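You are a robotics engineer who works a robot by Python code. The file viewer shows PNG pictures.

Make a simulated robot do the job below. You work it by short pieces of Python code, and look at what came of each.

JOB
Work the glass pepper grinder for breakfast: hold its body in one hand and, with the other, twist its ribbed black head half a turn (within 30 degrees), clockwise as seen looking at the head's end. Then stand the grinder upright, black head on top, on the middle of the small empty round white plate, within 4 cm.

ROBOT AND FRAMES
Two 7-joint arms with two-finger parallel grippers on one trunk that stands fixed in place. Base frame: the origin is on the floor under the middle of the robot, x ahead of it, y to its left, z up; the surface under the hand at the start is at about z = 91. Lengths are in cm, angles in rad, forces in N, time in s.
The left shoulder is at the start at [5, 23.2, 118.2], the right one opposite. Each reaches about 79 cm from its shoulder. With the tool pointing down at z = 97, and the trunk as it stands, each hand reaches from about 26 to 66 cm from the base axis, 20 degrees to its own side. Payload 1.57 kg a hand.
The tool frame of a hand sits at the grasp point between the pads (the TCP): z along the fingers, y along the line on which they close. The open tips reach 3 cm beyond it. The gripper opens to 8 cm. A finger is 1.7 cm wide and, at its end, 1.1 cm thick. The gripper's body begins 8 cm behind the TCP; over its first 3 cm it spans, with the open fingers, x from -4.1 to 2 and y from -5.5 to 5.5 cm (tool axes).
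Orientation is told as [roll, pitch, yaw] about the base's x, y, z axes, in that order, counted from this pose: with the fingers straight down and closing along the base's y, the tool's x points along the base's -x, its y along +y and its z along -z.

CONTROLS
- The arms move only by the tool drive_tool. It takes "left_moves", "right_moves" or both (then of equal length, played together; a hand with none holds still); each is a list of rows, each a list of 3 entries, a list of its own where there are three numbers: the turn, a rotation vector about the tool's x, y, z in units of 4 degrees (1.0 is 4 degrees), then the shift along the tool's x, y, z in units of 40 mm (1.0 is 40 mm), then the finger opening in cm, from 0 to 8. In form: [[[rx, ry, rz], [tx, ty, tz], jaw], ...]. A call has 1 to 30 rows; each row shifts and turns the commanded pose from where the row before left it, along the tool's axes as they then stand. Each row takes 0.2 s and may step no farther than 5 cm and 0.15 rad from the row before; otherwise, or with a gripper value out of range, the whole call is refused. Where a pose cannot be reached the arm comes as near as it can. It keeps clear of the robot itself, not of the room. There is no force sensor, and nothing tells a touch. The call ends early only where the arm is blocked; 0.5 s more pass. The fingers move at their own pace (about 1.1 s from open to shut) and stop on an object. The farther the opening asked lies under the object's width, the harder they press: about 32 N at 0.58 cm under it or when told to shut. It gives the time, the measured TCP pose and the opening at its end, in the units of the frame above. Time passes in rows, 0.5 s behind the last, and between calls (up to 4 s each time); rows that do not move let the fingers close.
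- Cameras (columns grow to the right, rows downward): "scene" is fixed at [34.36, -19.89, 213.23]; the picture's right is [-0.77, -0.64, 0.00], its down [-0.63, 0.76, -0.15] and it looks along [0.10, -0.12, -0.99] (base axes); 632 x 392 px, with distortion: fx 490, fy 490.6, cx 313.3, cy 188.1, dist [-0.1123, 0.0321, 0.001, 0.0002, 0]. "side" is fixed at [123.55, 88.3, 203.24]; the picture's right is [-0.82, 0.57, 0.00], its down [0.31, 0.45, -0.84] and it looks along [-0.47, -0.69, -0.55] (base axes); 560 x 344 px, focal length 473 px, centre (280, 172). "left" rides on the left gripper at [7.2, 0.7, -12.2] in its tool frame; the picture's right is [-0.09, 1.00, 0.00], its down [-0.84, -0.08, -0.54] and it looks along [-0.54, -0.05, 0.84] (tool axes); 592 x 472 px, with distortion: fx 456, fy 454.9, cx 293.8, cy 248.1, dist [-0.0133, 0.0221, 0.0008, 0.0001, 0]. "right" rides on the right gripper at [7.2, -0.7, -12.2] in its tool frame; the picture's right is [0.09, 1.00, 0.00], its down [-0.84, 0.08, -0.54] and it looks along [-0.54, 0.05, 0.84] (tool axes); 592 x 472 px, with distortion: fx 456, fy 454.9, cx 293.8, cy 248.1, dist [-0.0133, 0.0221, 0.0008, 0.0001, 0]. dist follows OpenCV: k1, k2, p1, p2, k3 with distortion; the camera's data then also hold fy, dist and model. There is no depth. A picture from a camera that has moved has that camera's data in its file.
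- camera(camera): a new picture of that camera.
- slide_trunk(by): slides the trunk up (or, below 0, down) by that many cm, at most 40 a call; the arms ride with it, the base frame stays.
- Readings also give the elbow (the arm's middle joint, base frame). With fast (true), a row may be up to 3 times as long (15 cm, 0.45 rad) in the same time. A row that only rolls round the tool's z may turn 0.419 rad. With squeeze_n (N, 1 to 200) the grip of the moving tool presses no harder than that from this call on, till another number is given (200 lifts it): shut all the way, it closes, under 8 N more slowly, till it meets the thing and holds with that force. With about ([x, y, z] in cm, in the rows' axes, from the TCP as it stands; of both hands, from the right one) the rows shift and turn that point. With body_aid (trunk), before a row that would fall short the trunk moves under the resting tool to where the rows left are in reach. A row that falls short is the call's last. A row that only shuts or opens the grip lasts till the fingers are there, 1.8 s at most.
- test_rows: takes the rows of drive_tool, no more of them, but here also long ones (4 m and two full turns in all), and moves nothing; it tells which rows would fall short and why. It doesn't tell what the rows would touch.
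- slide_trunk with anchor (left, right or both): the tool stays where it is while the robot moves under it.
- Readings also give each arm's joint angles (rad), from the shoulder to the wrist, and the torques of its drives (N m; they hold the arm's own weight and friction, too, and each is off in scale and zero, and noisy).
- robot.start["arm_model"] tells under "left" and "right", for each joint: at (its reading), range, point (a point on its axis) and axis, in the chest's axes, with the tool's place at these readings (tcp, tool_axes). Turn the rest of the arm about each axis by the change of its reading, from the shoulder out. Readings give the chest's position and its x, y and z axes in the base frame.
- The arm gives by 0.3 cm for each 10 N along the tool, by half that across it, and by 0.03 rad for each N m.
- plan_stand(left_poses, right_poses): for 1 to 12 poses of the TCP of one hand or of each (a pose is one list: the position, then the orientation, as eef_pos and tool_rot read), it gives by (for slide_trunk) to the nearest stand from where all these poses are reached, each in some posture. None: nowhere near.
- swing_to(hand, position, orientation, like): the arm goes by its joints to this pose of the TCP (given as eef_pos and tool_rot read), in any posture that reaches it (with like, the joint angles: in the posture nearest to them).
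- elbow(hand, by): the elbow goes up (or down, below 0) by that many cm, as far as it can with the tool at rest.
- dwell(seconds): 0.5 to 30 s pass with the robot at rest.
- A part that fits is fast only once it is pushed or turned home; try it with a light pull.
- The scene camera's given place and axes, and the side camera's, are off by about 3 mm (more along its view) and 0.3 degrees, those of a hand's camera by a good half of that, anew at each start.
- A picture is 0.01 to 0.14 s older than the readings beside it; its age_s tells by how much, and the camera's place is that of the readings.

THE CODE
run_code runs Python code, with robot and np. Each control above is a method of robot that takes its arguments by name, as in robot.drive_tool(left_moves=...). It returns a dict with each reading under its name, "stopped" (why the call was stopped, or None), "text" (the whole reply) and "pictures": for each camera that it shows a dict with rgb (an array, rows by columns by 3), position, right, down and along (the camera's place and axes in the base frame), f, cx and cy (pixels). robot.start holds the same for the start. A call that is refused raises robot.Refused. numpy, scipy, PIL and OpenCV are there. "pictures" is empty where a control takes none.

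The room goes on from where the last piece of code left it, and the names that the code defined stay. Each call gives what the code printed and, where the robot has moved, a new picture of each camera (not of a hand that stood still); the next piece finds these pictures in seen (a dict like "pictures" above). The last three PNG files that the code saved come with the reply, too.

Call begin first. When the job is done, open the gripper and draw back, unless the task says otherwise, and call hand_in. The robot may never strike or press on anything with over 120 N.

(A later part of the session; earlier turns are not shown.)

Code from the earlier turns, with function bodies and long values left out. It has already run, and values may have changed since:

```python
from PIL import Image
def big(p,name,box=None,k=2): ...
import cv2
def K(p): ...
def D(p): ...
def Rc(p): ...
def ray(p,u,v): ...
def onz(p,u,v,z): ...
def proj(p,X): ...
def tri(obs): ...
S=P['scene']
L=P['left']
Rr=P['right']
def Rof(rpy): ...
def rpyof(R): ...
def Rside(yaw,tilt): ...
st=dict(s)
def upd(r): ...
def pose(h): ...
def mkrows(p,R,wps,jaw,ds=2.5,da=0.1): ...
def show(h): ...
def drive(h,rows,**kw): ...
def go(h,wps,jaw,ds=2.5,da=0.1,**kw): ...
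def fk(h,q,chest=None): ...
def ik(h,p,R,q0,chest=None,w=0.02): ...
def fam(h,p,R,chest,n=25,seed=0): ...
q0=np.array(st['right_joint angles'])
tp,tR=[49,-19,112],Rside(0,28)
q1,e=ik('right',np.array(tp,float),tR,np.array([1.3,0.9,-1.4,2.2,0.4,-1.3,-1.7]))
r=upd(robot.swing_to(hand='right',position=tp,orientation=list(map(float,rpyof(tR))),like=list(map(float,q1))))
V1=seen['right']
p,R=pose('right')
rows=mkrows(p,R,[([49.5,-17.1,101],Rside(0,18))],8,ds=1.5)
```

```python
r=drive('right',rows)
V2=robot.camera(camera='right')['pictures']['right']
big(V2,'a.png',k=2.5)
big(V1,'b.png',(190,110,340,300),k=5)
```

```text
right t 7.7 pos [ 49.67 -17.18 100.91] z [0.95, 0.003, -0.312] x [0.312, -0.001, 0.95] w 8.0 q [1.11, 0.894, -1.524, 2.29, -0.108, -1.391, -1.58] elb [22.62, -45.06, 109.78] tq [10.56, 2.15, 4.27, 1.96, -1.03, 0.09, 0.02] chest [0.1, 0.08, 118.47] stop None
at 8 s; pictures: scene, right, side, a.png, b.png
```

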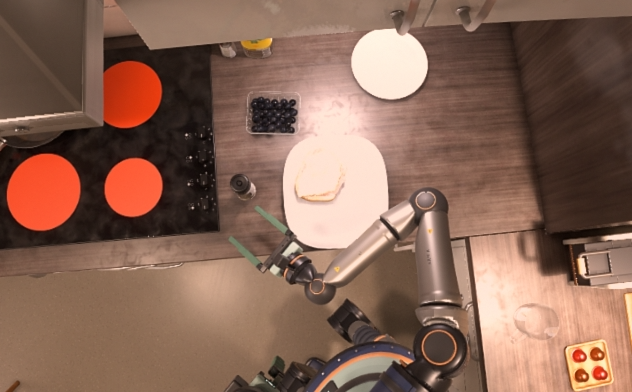

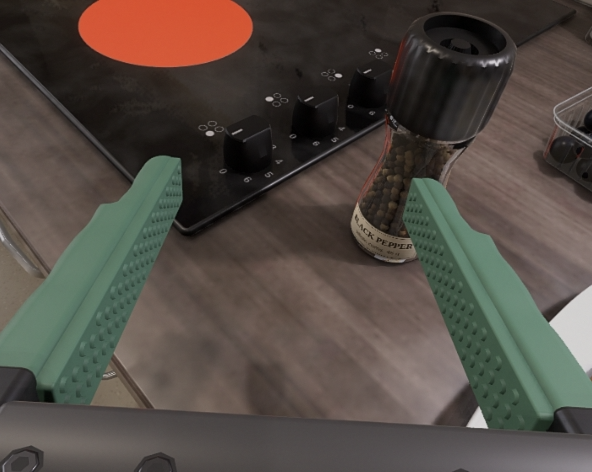

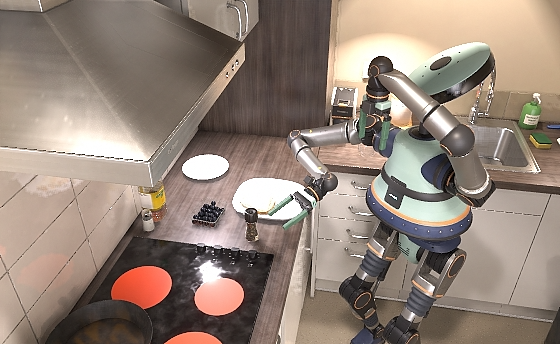

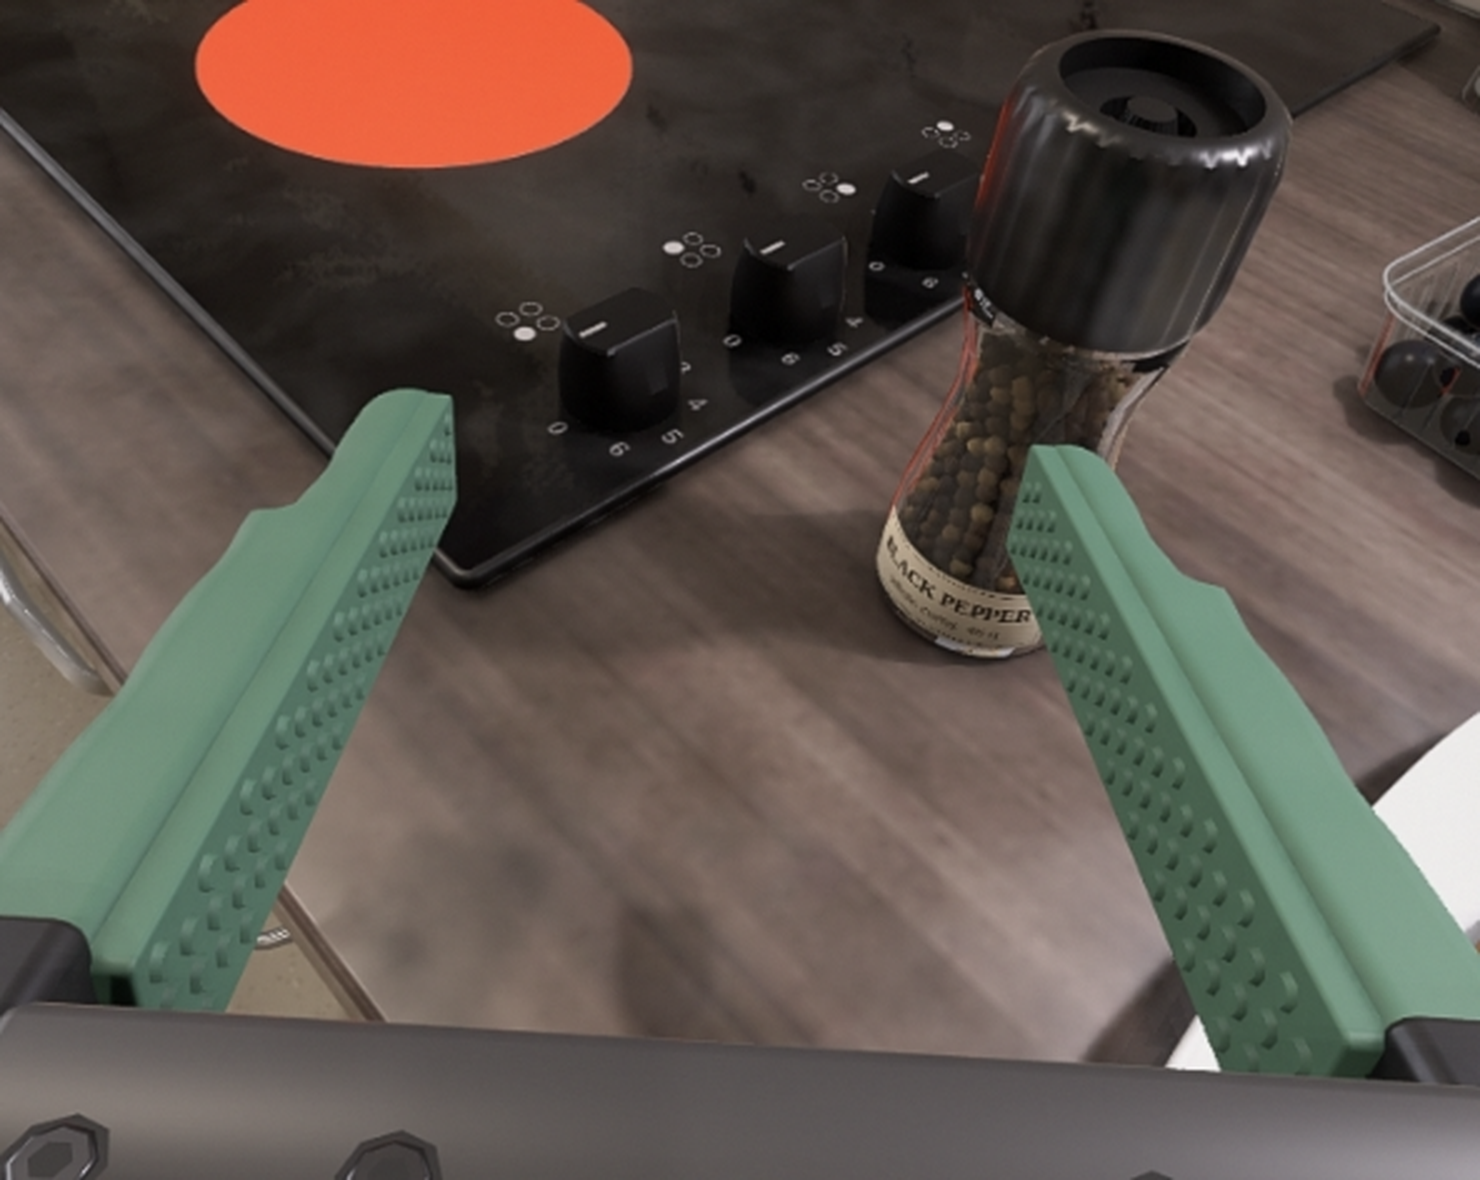

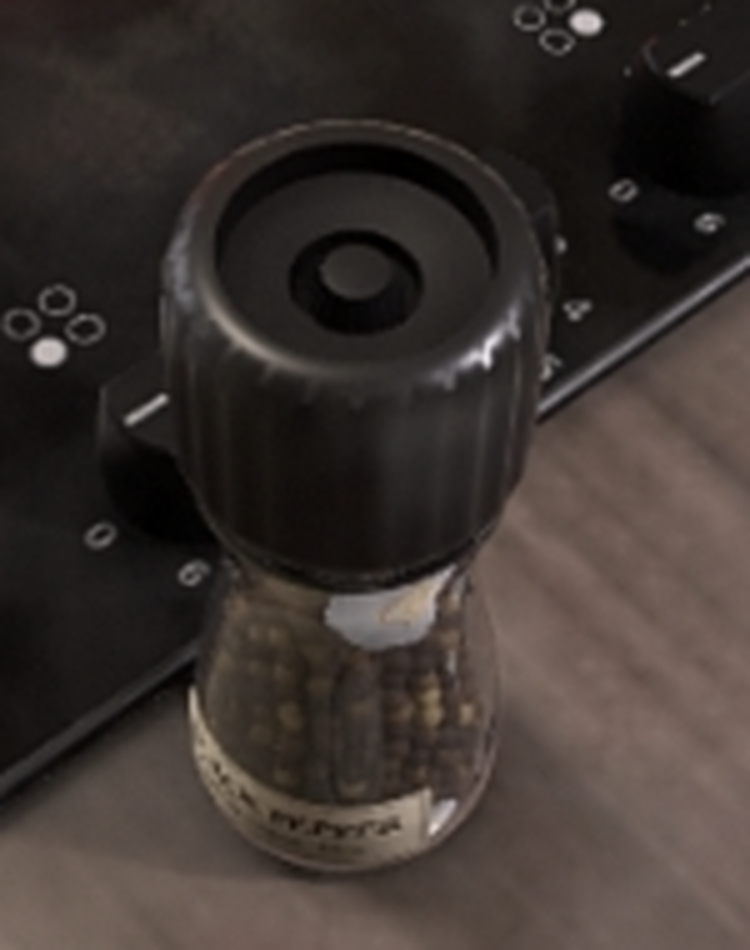

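```python
A=dict(seen)
r=upd(robot.dwell(seconds=2))
V3=robot.camera(camera='right')['pictures']['right']
S3=robot.camera(camera='scene')['pictures']['scene']
Sd3=robot.camera(camera='side')['pictures']['side']
L3=robot.camera(camera='left')['pictures']['left']
print(np.abs(V3['rgb'].astype(float)-V2['rgb']).mean(), np.abs(V3['rgb'].astype(float)-V2['rgb'])[10:270,340:520].mean())
big(S3,'a.png',(200,150,280,230),k=10)
big(L3,'b.png',k=2)
big(V3,'c.png',(320,0,540,280),k=4)
```

```text
8.562867422507253 26.848960113960114
at 10 s; pictures: scene, side, a.png, b.png, c.png
```

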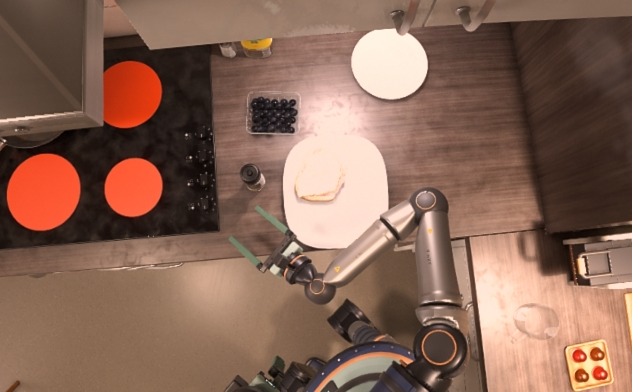

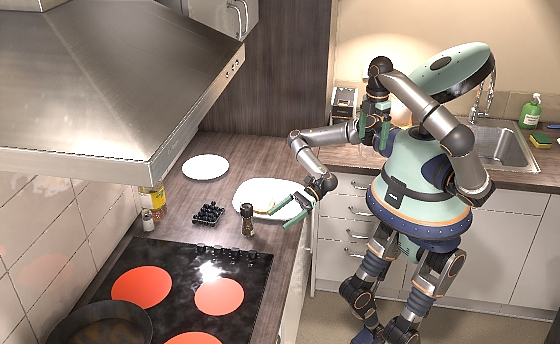

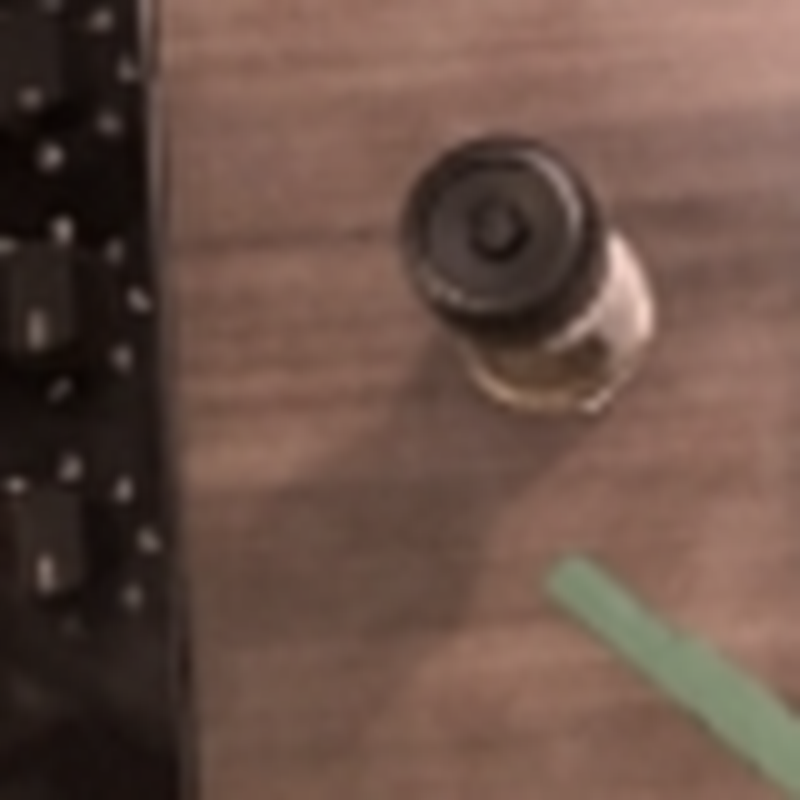

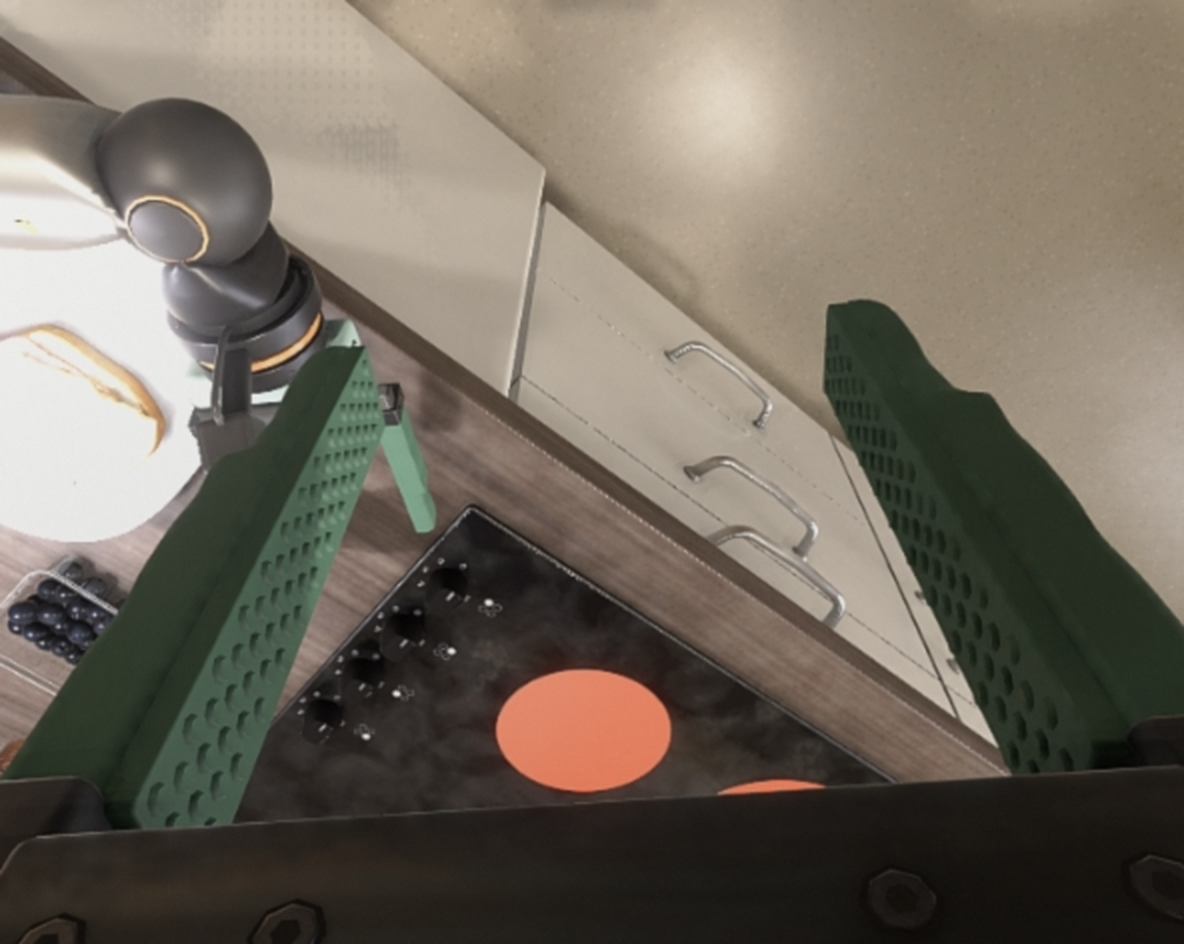

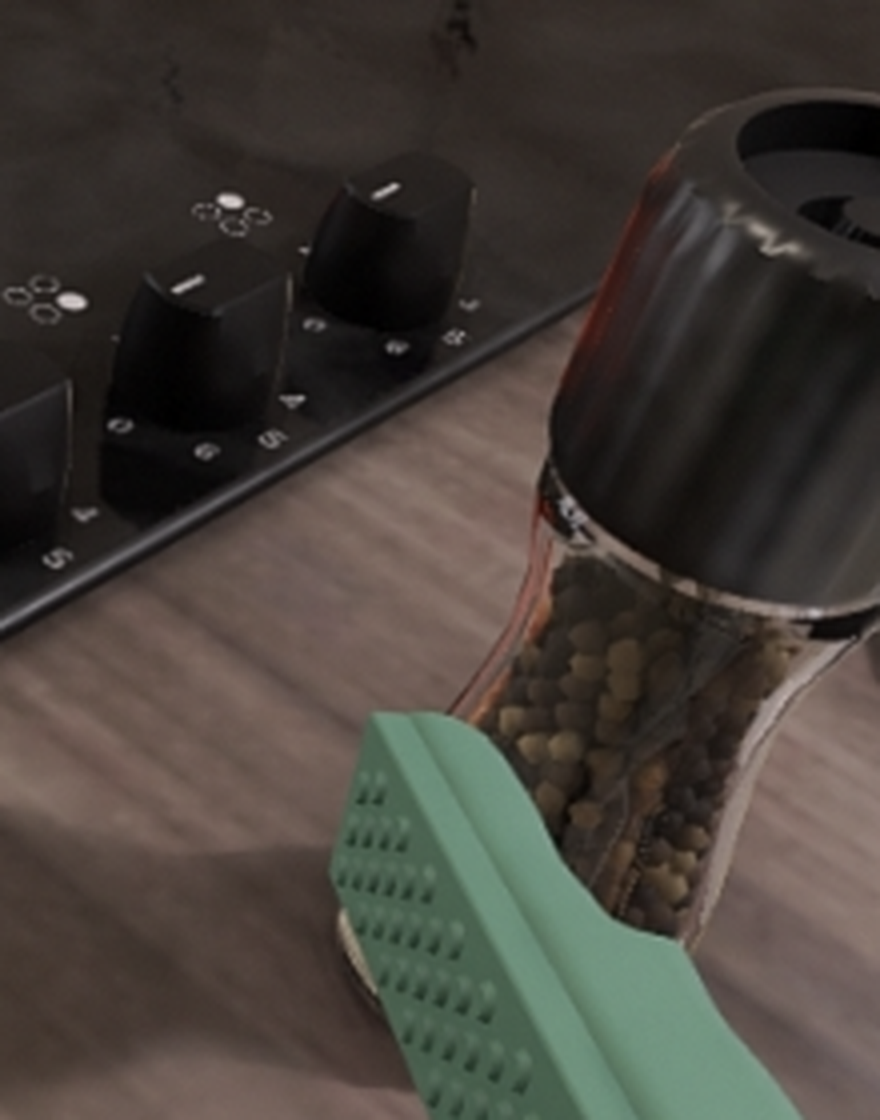

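```python
prev=V3
for i in range(3):
    r=upd(robot.dwell(seconds=2))
    V=robot.camera(camera='right')['pictures']['right']
    print(st['time'],np.abs(V['rgb'].astype(float)-prev['rgb'])[10:270,400:590].mean(),np.abs(V['rgb'].astype(float)-prev['rgb'])[10:270,0:200].mean()); prev=V
V4=V
big(V4,'a.png',k=2)
print('top',tri([(S3,249.7,172.8),(Sd3,247,204)]), onz(S3,249.7,172.8,102.57), onz(S,220,202.5,102.57))
```

```text
11.8 0.9399055330634278 1.6438333333333333
13.8 1.4662753036437246 1.4753717948717948
15.8 1.4473009446693657 1.6024358974358974
top (array([ 58.65, -26.48, 104.06]), [0.02, 0.02]) [ 59.   -26.58 102.57] [ 59.72 -17.01 102.57]
at 16 s; pictures: scene, side, a.png
```

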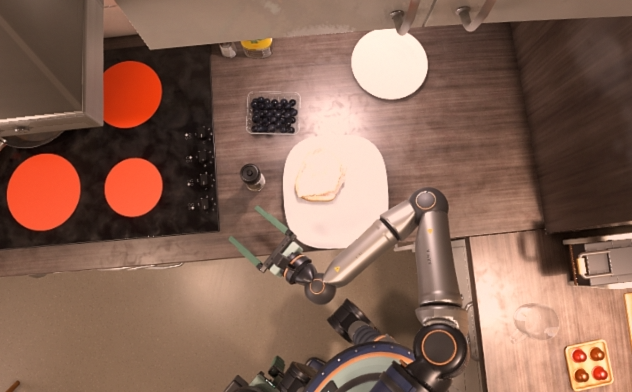

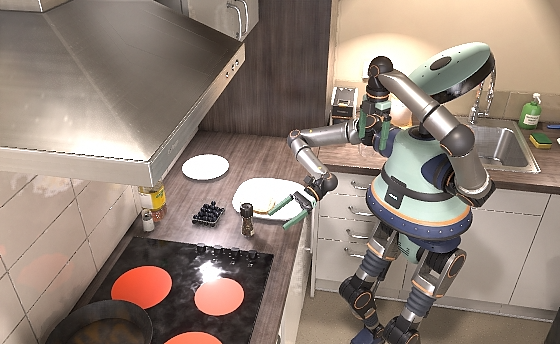

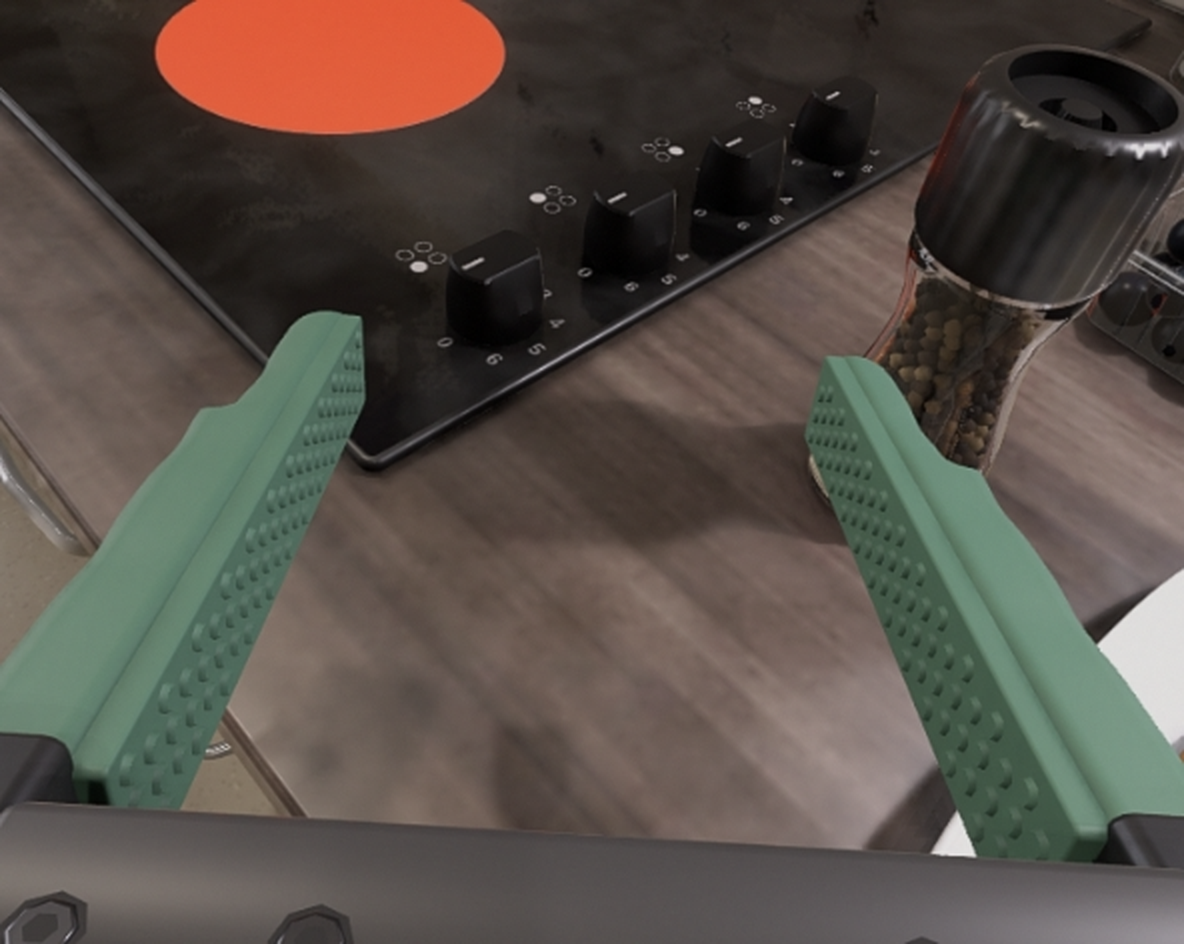

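```python
def axdist(p,u,v,ax):
    o,d=ray(p,u,v); t=((np.array(ax[:2])-o[:2])@d[:2])/(d[:2]@d[:2]); X=o+t*d
    return np.cross(d[:2]/np.linalg.norm(d[:2]),X[:2]-ax[:2]).round(2),X[2].round(2)
g2=onz(V2,1150/2.5,108/2.5,102.57);print('V2 axis',g2)
g4=onz(V4,1080/2,108/2,102.57);print('V4 axis',g4)
for u,v in [(1003,110),(985,180),(968,265),(965,330),(957,385),(925,440),(893,505),(878,560),(1290,150),(1260,220),(1212,320),(1180,360),(1140,410),(1120,450)]:
    print((u,v),axdist(V2,u/2.5,v/2.5,g2))
# front points: intersect with cylinder radius r
def oncyl(p,u,v,ax,r):
    o,d=ray(p,u,v);a=d[:2]@d[:2];w=o[:2]-ax[:2];b=2*w@d[:2];c=w@w-r*r
    t=(-b-np.sqrt(max(b*b-4*a*c,0)))/(2*a);return o+t*d
print('head bottom',oncyl(V2,1075/2.5,345/2.5,g2,2.1),'base',oncyl(V2,960/2.5,656/2.5,g2,2.0),'label top',oncyl(V2,965/2.5,588/2.5,g2,2.2))
print('V1 base',oncyl(V1,190+345/5,110+872/5,np.array([59.04,-17.11]),2.0))
print('mark',tri([(V1,200,180.3),(V2,210,133.3),(L,244.3,301.3)]))
print('mark2',tri([(V1,307.3,114.3),(V2,269.3,98.8),(L,225.7,325.6)]))
for yaw in (-20,-30,-40):
    Rg=Rside(yaw,18);gp=np.array([58.3,-26.7,95.5])
    for d in (0,9):
        q,e=ik('right',gp-d*Rg[:,2],Rg,np.array(st['right_joint angles']));print(yaw,d,q,round(e,2),fk('right',q)[2][3],fk('right',q)[2][5])
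```

```text
V2 axis [ 59.46 -23.67 102.57]
V4 axis [ 59.23 -27.11 102.57]
(1003, 110) (np.float64(2.37), np.float64(102.01))
(985, 180) (np.float64(2.35), np.float64(100.68))
(968, 265) (np.float64(2.23), np.float64(98.89))
(965, 330) (np.float64(1.92), np.float64(97.4))
(957, 385) (np.float64(1.75), np.float64(96.0))
(925, 440) (np.float64(2.09), np.float64(94.32))
(893, 505) (np.float64(2.39), np.float64(92.13))
(878, 560) (np.float64(2.39), np.float64(90.13))
(1290, 150) (np.float64(-2.36), np.float64(102.62))
(1260, 220) (np.float64(-2.43), np.float64(101.38))
(1212, 320) (np.float64(-2.46), np.float64(99.31))
(1180, 360) (np.float64(-2.25), np.float64(98.27))
(1140, 410) (np.float64(-1.97), np.float64(96.85))
(1120, 450) (np.float64(-1.95), np.float64(95.73))
head bottom [ 57.42 -23.17  99.13] base [ 57.48 -23.35  89.67] label top [ 57.42 -22.83  92.26]
V1 base [ 57.05 -17.35  90.15]
mark (array([ 66.09, -11.43,  91.37]), [0.04, 0.2, 0.24])
mark2 (array([ 74.04, -17.25,  89.91]), [3.94, 2.04, 2.15])
-20 0 [ 1.06  0.81 -1.49  1.84 -0.13 -1.35 -1.44] 0.0 [ 24.14 -43.15 108.08] [ 39.53 -19.87 101.99]
-20 9 [ 1.04  0.86 -1.51  2.18 -0.16 -1.65 -1.46] 0.0 [ 23.09 -44.06 108.  ] [ 31.49 -16.94 104.78]
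-30 0 [ 1.06  0.7  -1.47  1.76 -0.11 -1.55 -1.42] 0.0 [ 26.02 -40.52 107.02] [ 41.   -16.72 101.99]
-30 9 [ 1.04  0.67 -1.48  2.06 -0.14 -1.87 -1.45] 0.0 [ 26.09 -39.96 106.33] [ 33.59 -12.44 104.78]
-40 0 [ 1.06  0.58 -1.44  1.65 -0.09 -1.71 -1.4 ] 0.0 [ 27.7  -37.62 106.2 ] [ 43.   -13.86 101.99]
-40 9 [ 0.95  0.49 -1.33  1.89 -0.23 -2.01 -1.52] 0.0 [ 27.25 -35.37 103.28] [ 36.44  -8.36 104.78]
at 16 s; pictures: none, as the robot has not moved
```

```python
Rg=Rside(-25,18);gp=np.array([58.9,-26.9,95.8])
pre=gp-9*Rg[:,2]+[0,0,1.5]
r=go('right',[(pre,Rg)],8,ds=1.0,da=0.06)
upd(robot.dwell(seconds=1))
V5=robot.camera(camera='right')['pictures']['right']
big(V5,'a.png',k=2.5)
```

```text
right t 17.8 pos [ 51.01 -23.09 100.01] z [0.866, -0.398, -0.304] x [0.277, -0.125, 0.953] w 8.0 q [1.107, 0.768, -1.492, 2.143, -0.089, -1.778, -1.477] elb [24.95, -42.35, 107.85] tq [11.74, 1.14, 4.28, 1.86, -1.03, -0.14, 0.0] chest [0.02, 0.05, 118.06] stop None
at 19 s; pictures: scene, right, side, a.png
```

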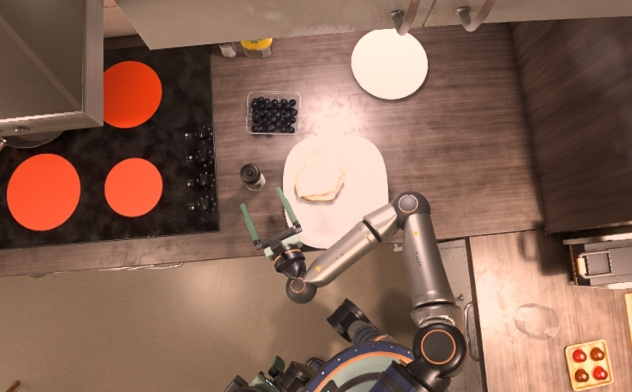

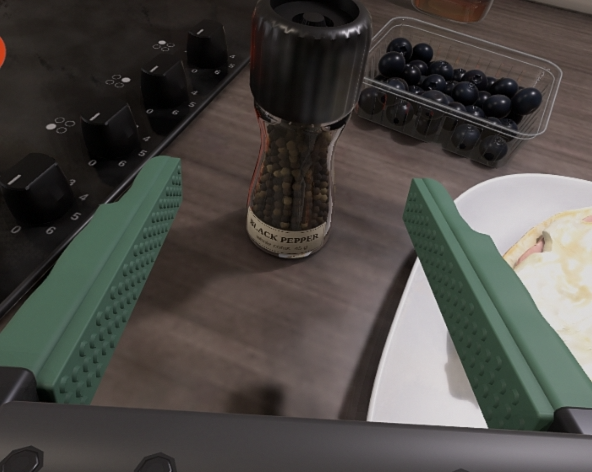

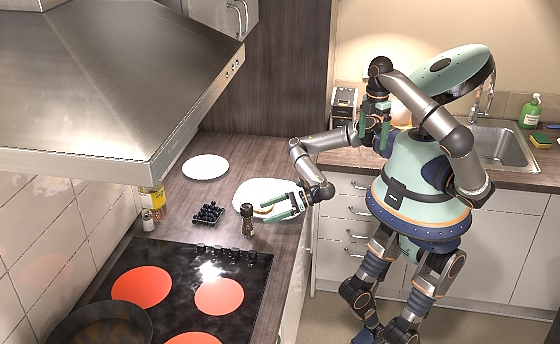

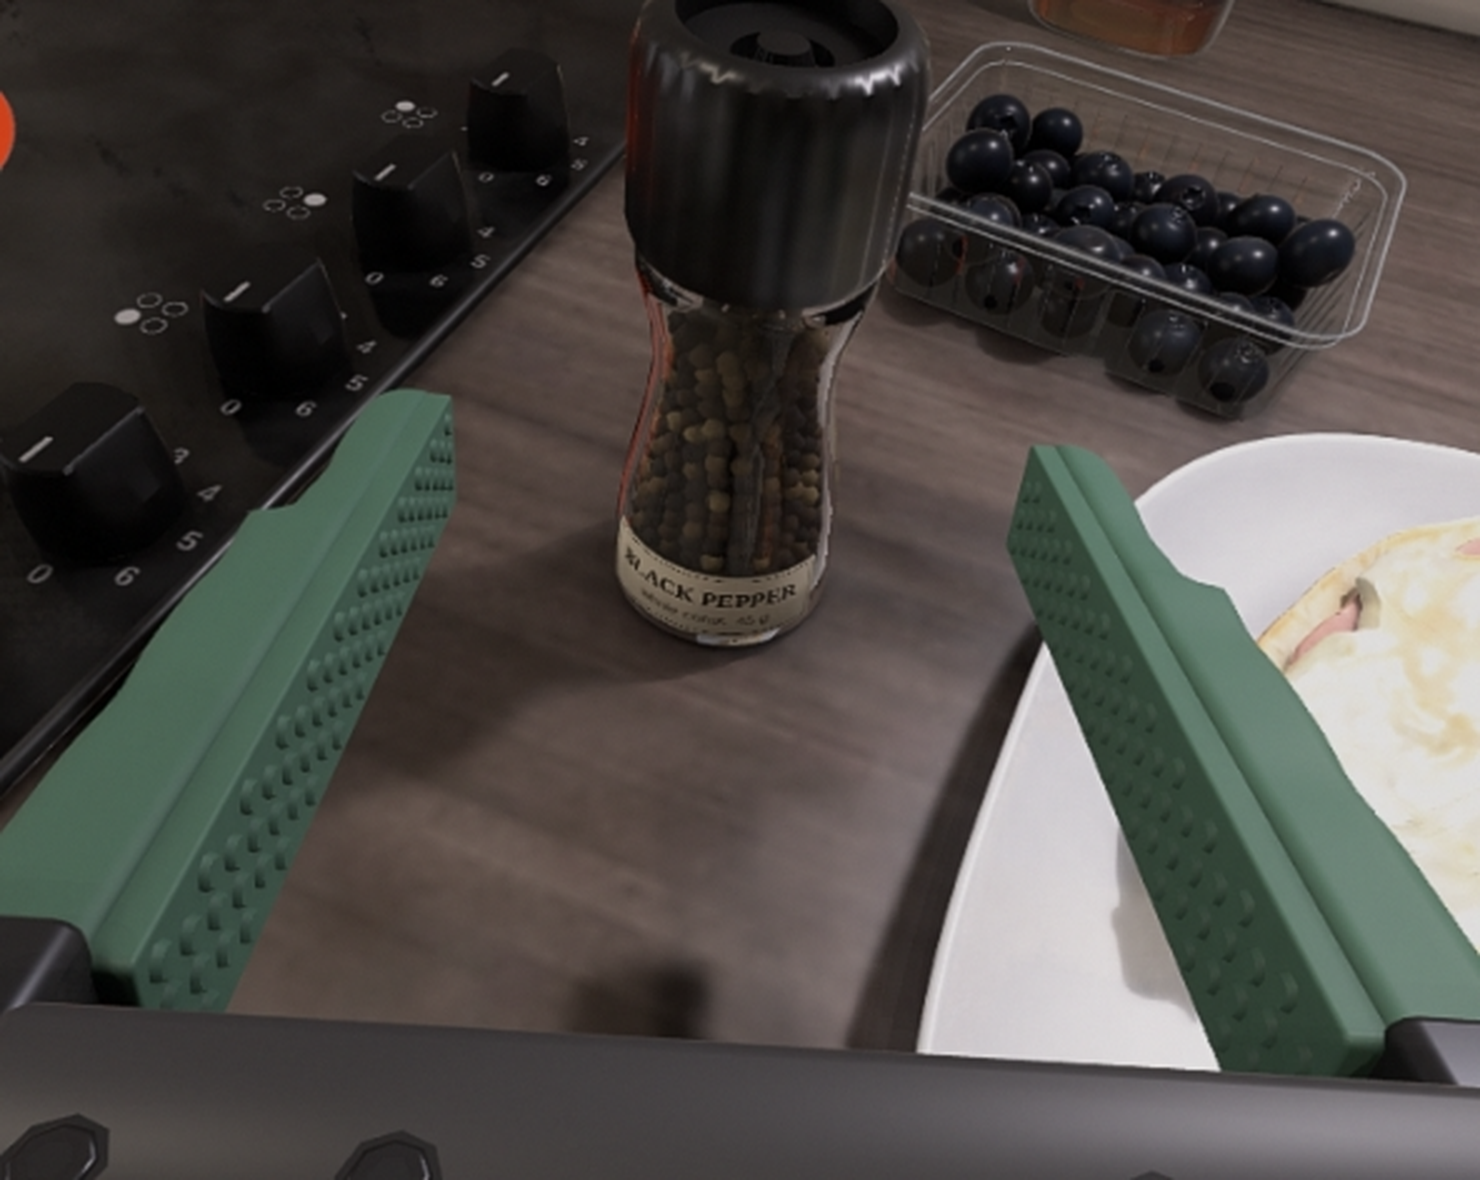

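```python
print('knob',tri([(V4,540,54),(V5,781/2.5,42/2.5)]))
print('knob+scene',tri([(V4,540,54),(V5,781/2.5,42/2.5),(S3,249.7,172.8),(Sd3,247,204.7)]))
print('dots',tri([(V4,269.3,98.8),(V5,127/2.5,316/2.5)]),tri([(V4,338.3,75.3),(V5,315/2.5,200/2.5),(V1,307.3,114.3)]))
print('base front',onz(V5,722/2.5,647/2.5,90.6), onz(V1,190+345/5,110+872/5,90.6))
p,R=pose('right')
for tp in ([.85,-4,3],[.85,4,3],[-.85,-4,3],[-.85,4,3]): print(tp,proj(V5,p+R@tp)*2.5)
# big plate rim: compare outlines of V5 and the start right picture at several heights
im=Image.fromarray(Rr['rgb']).resize((1184,944),Image.LANCZOS);a=np.array(im)
for z,c in ((91,(255,0,0)),(92.5,(0,255,0)),(94,(0,0,255))):
    for u,v in [(920,1050),(935,950),(965,840),(1003,730),(1045,640),(1140,497),(1220,448),(1330,433),(1470,452)]:
        q=proj(Rr,onz(V5,u/2.5,v/2.5,z))[0]*2;cv2.circle(a,(int(q[0]),int(q[1])),3,c,-1)
Image.fromarray(a).crop((300,100,900,650)).resize((1200,1100)).save('a.png')
```

```text
knob (array([ 55.25, -24.87, 104.44]), [0.0, 0.0])
knob+scene (array([ 58.58, -26.67, 103.08]), [0.18, 0.25, 0.33, 0.41])
dots (array([ 68.38, -15.45,  93.23]), [0.0, 0.0]) (array([ 74.82, -20.66,  91.79]), [0.08, 0.08, 0.02])
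base front [ 56.54 -25.88  90.6 ] [ 56.85 -17.36  90.6 ]
[0.85, -4, 3] [[468.2  392.57]]
[0.85, 4, 3] [[1028.81  440.4 ]]
[-0.85, -4, 3] [[472.02 500.65]]
[-0.85, 4, 3] [[1003.1   543.43]]
at 19 s; pictures: a.png
```

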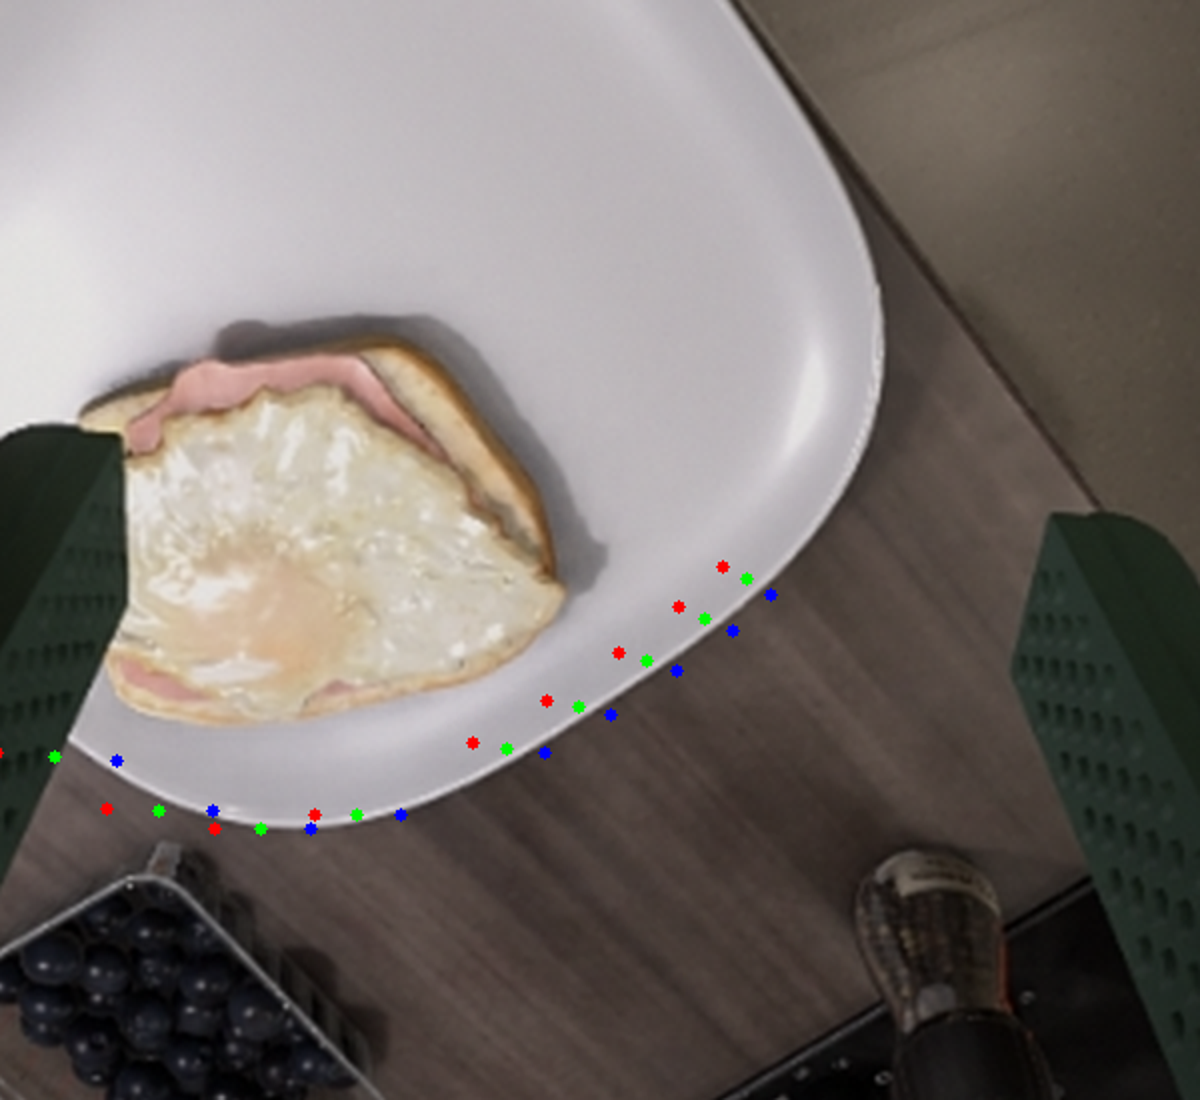

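```python
g=np.array([58.45,-26.7])
for u,v in [(630,50),(624,200),(640,285),(651,350),(636,420),(620,500),(616,560),(929,70),(897,240),(868,305),(838,365),(833,440),(832,530)]:
    print((u,v),axdist(V5,u/2.5,v/2.5,g))
print('head bottom',oncyl(V5,757/2.5,309/2.5,g,2.15),'base',oncyl(V5,722/2.5,647/2.5,g,2.0))
gp=np.array([58.45,-26.7,96.3])
r=go('right',[(gp-5.5*Rg[:,2]+[0,0,0.2],Rg)],8,ds=0.8,da=0.06)
V6=robot.camera(camera='right')['pictures']['right']
big(V6,'a.png',k=2.5)
```

```text
(630, 50) (np.float64(2.41), np.float64(102.59))
(624, 200) (np.float64(2.46), np.float64(100.11))
(640, 285) (np.float64(2.15), np.float64(98.43))
(651, 350) (np.float64(1.9), np.float64(96.99))
(636, 420) (np.float64(2.14), np.float64(95.27))
(620, 500) (np.float64(2.43), np.float64(93.03))
(616, 560) (np.float64(2.49), np.float64(91.12))
(929, 70) (np.float64(-2.13), np.float64(102.84))
(897, 240) (np.float64(-2.23), np.float64(99.99))
(868, 305) (np.float64(-1.98), np.float64(98.6))
(838, 365) (np.float64(-1.66), np.float64(97.16))
(833, 440) (np.float64(-1.86), np.float64(95.35))
(832, 530) (np.float64(-2.24), np.float64(92.89))
head bottom [ 56.55 -25.69  99.57] base [ 56.61 -25.92  90.5 ]
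right t 20.2 pos [ 53.88 -24.52  98.23] z [0.859, -0.406, -0.312] x [0.282, -0.134, 0.95] w 8.0 q [1.094, 0.773, -1.489, 2.019, -0.089, -1.66, -1.457] elb [24.9, -42.56, 107.89] tq [13.12, 1.29, 4.82, 2.02, -0.9, -0.06, -0.02] chest [0.01, 0.05, 118.06] stop None
at 20 s; pictures: scene, right, side, a.png
```

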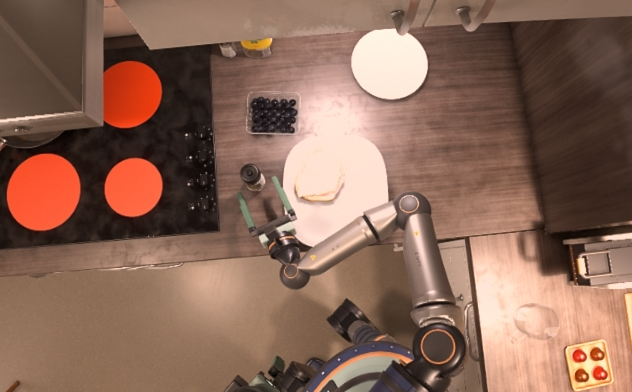

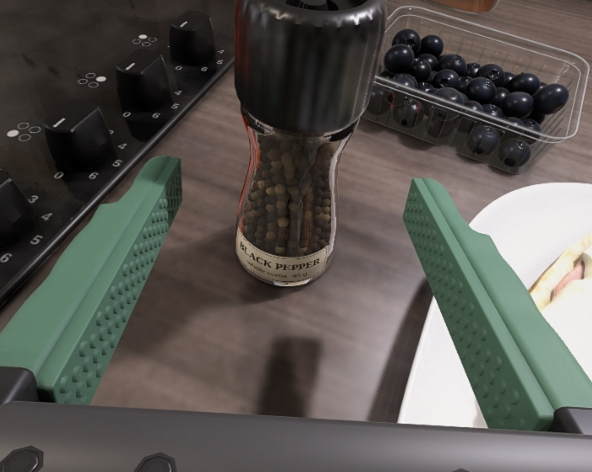

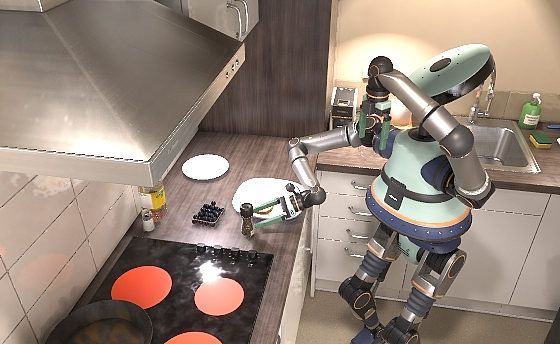

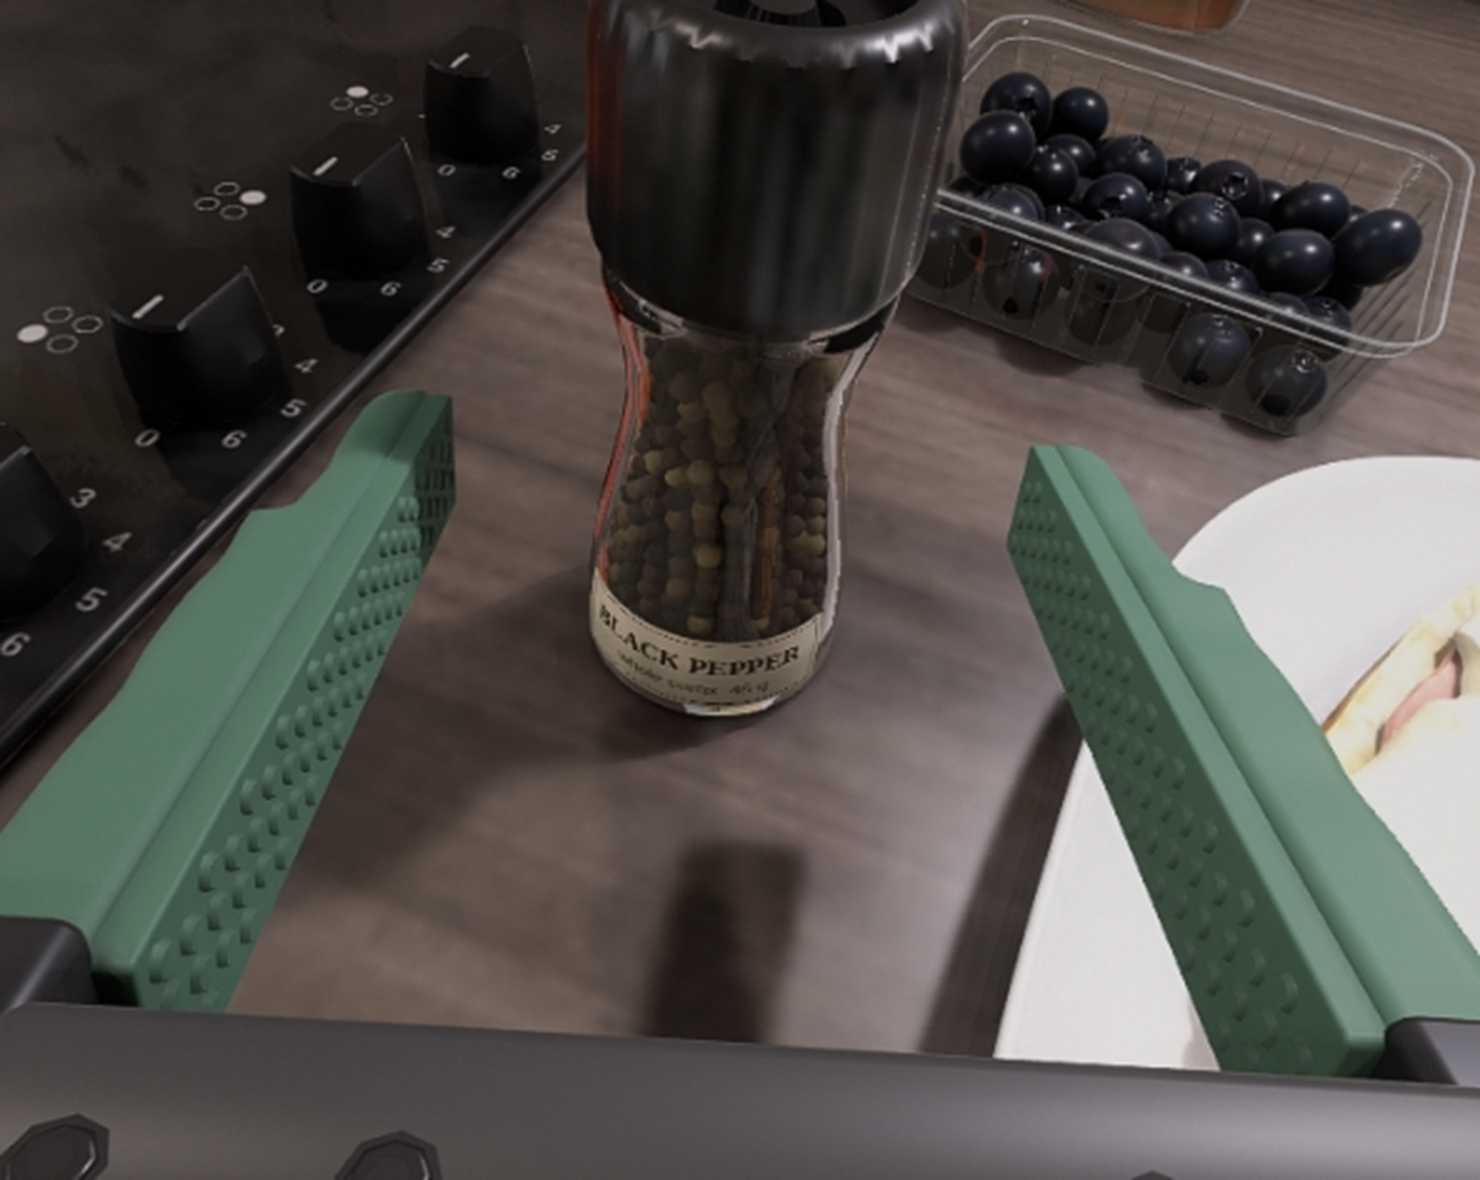

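```python
print('head bottom',tri([(V5,757/2.5,309/2.5),(V6,757/2.5,338/2.5)]))
for u,v in [(588,200),(624,380),(590,600),(932,240),(846,410),(843,560)]:
    print((u,v),axdist(V6,u/2.5,v/2.5,g))
gp=np.array([58.45,-26.65,96.5])
r=go('right',[(gp,Rg)],8,ds=0.7,da=0.06)
V7=robot.camera(camera='right')['pictures']['right']
big(V7,'a.png',k=2.5)
big(robot.camera(camera='side')['pictures']['side'],'b.png',(210,160,340,260),k=8)
big(robot.camera(camera='scene')['pictures']['scene'],'c.png',(210,140,330,260),k=8)
```

```text
head bottom (array([ 52.44, -23.6 , 102.83]), [0.09, 0.09])
(588, 200) (np.float64(2.3), np.float64(100.02))
(624, 380) (np.float64(1.77), np.float64(96.84))
(590, 600) (np.float64(2.37), np.float64(91.45))
(932, 240) (np.float64(-2.5), np.float64(100.07))
(846, 410) (np.float64(-1.83), np.float64(96.76))
(843, 560) (np.float64(-2.35), np.float64(93.39))
right t 22.3 pos [ 58.23 -26.84  96.6 ] z [0.862, -0.403, -0.307] x [0.279, -0.128, 0.952] w 8.0 q [1.096, 0.768, -1.48, 1.833, -0.093, -1.473, -1.452] elb [25.18, -42.3, 107.85] tq [13.54, 1.53, 4.88, 1.63, -0.94, -0.04, -0.02] chest [-0.0, 0.05, 118.06] stop None
at 22 s; pictures: scene, right, side, a.png, b.png, c.png
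```

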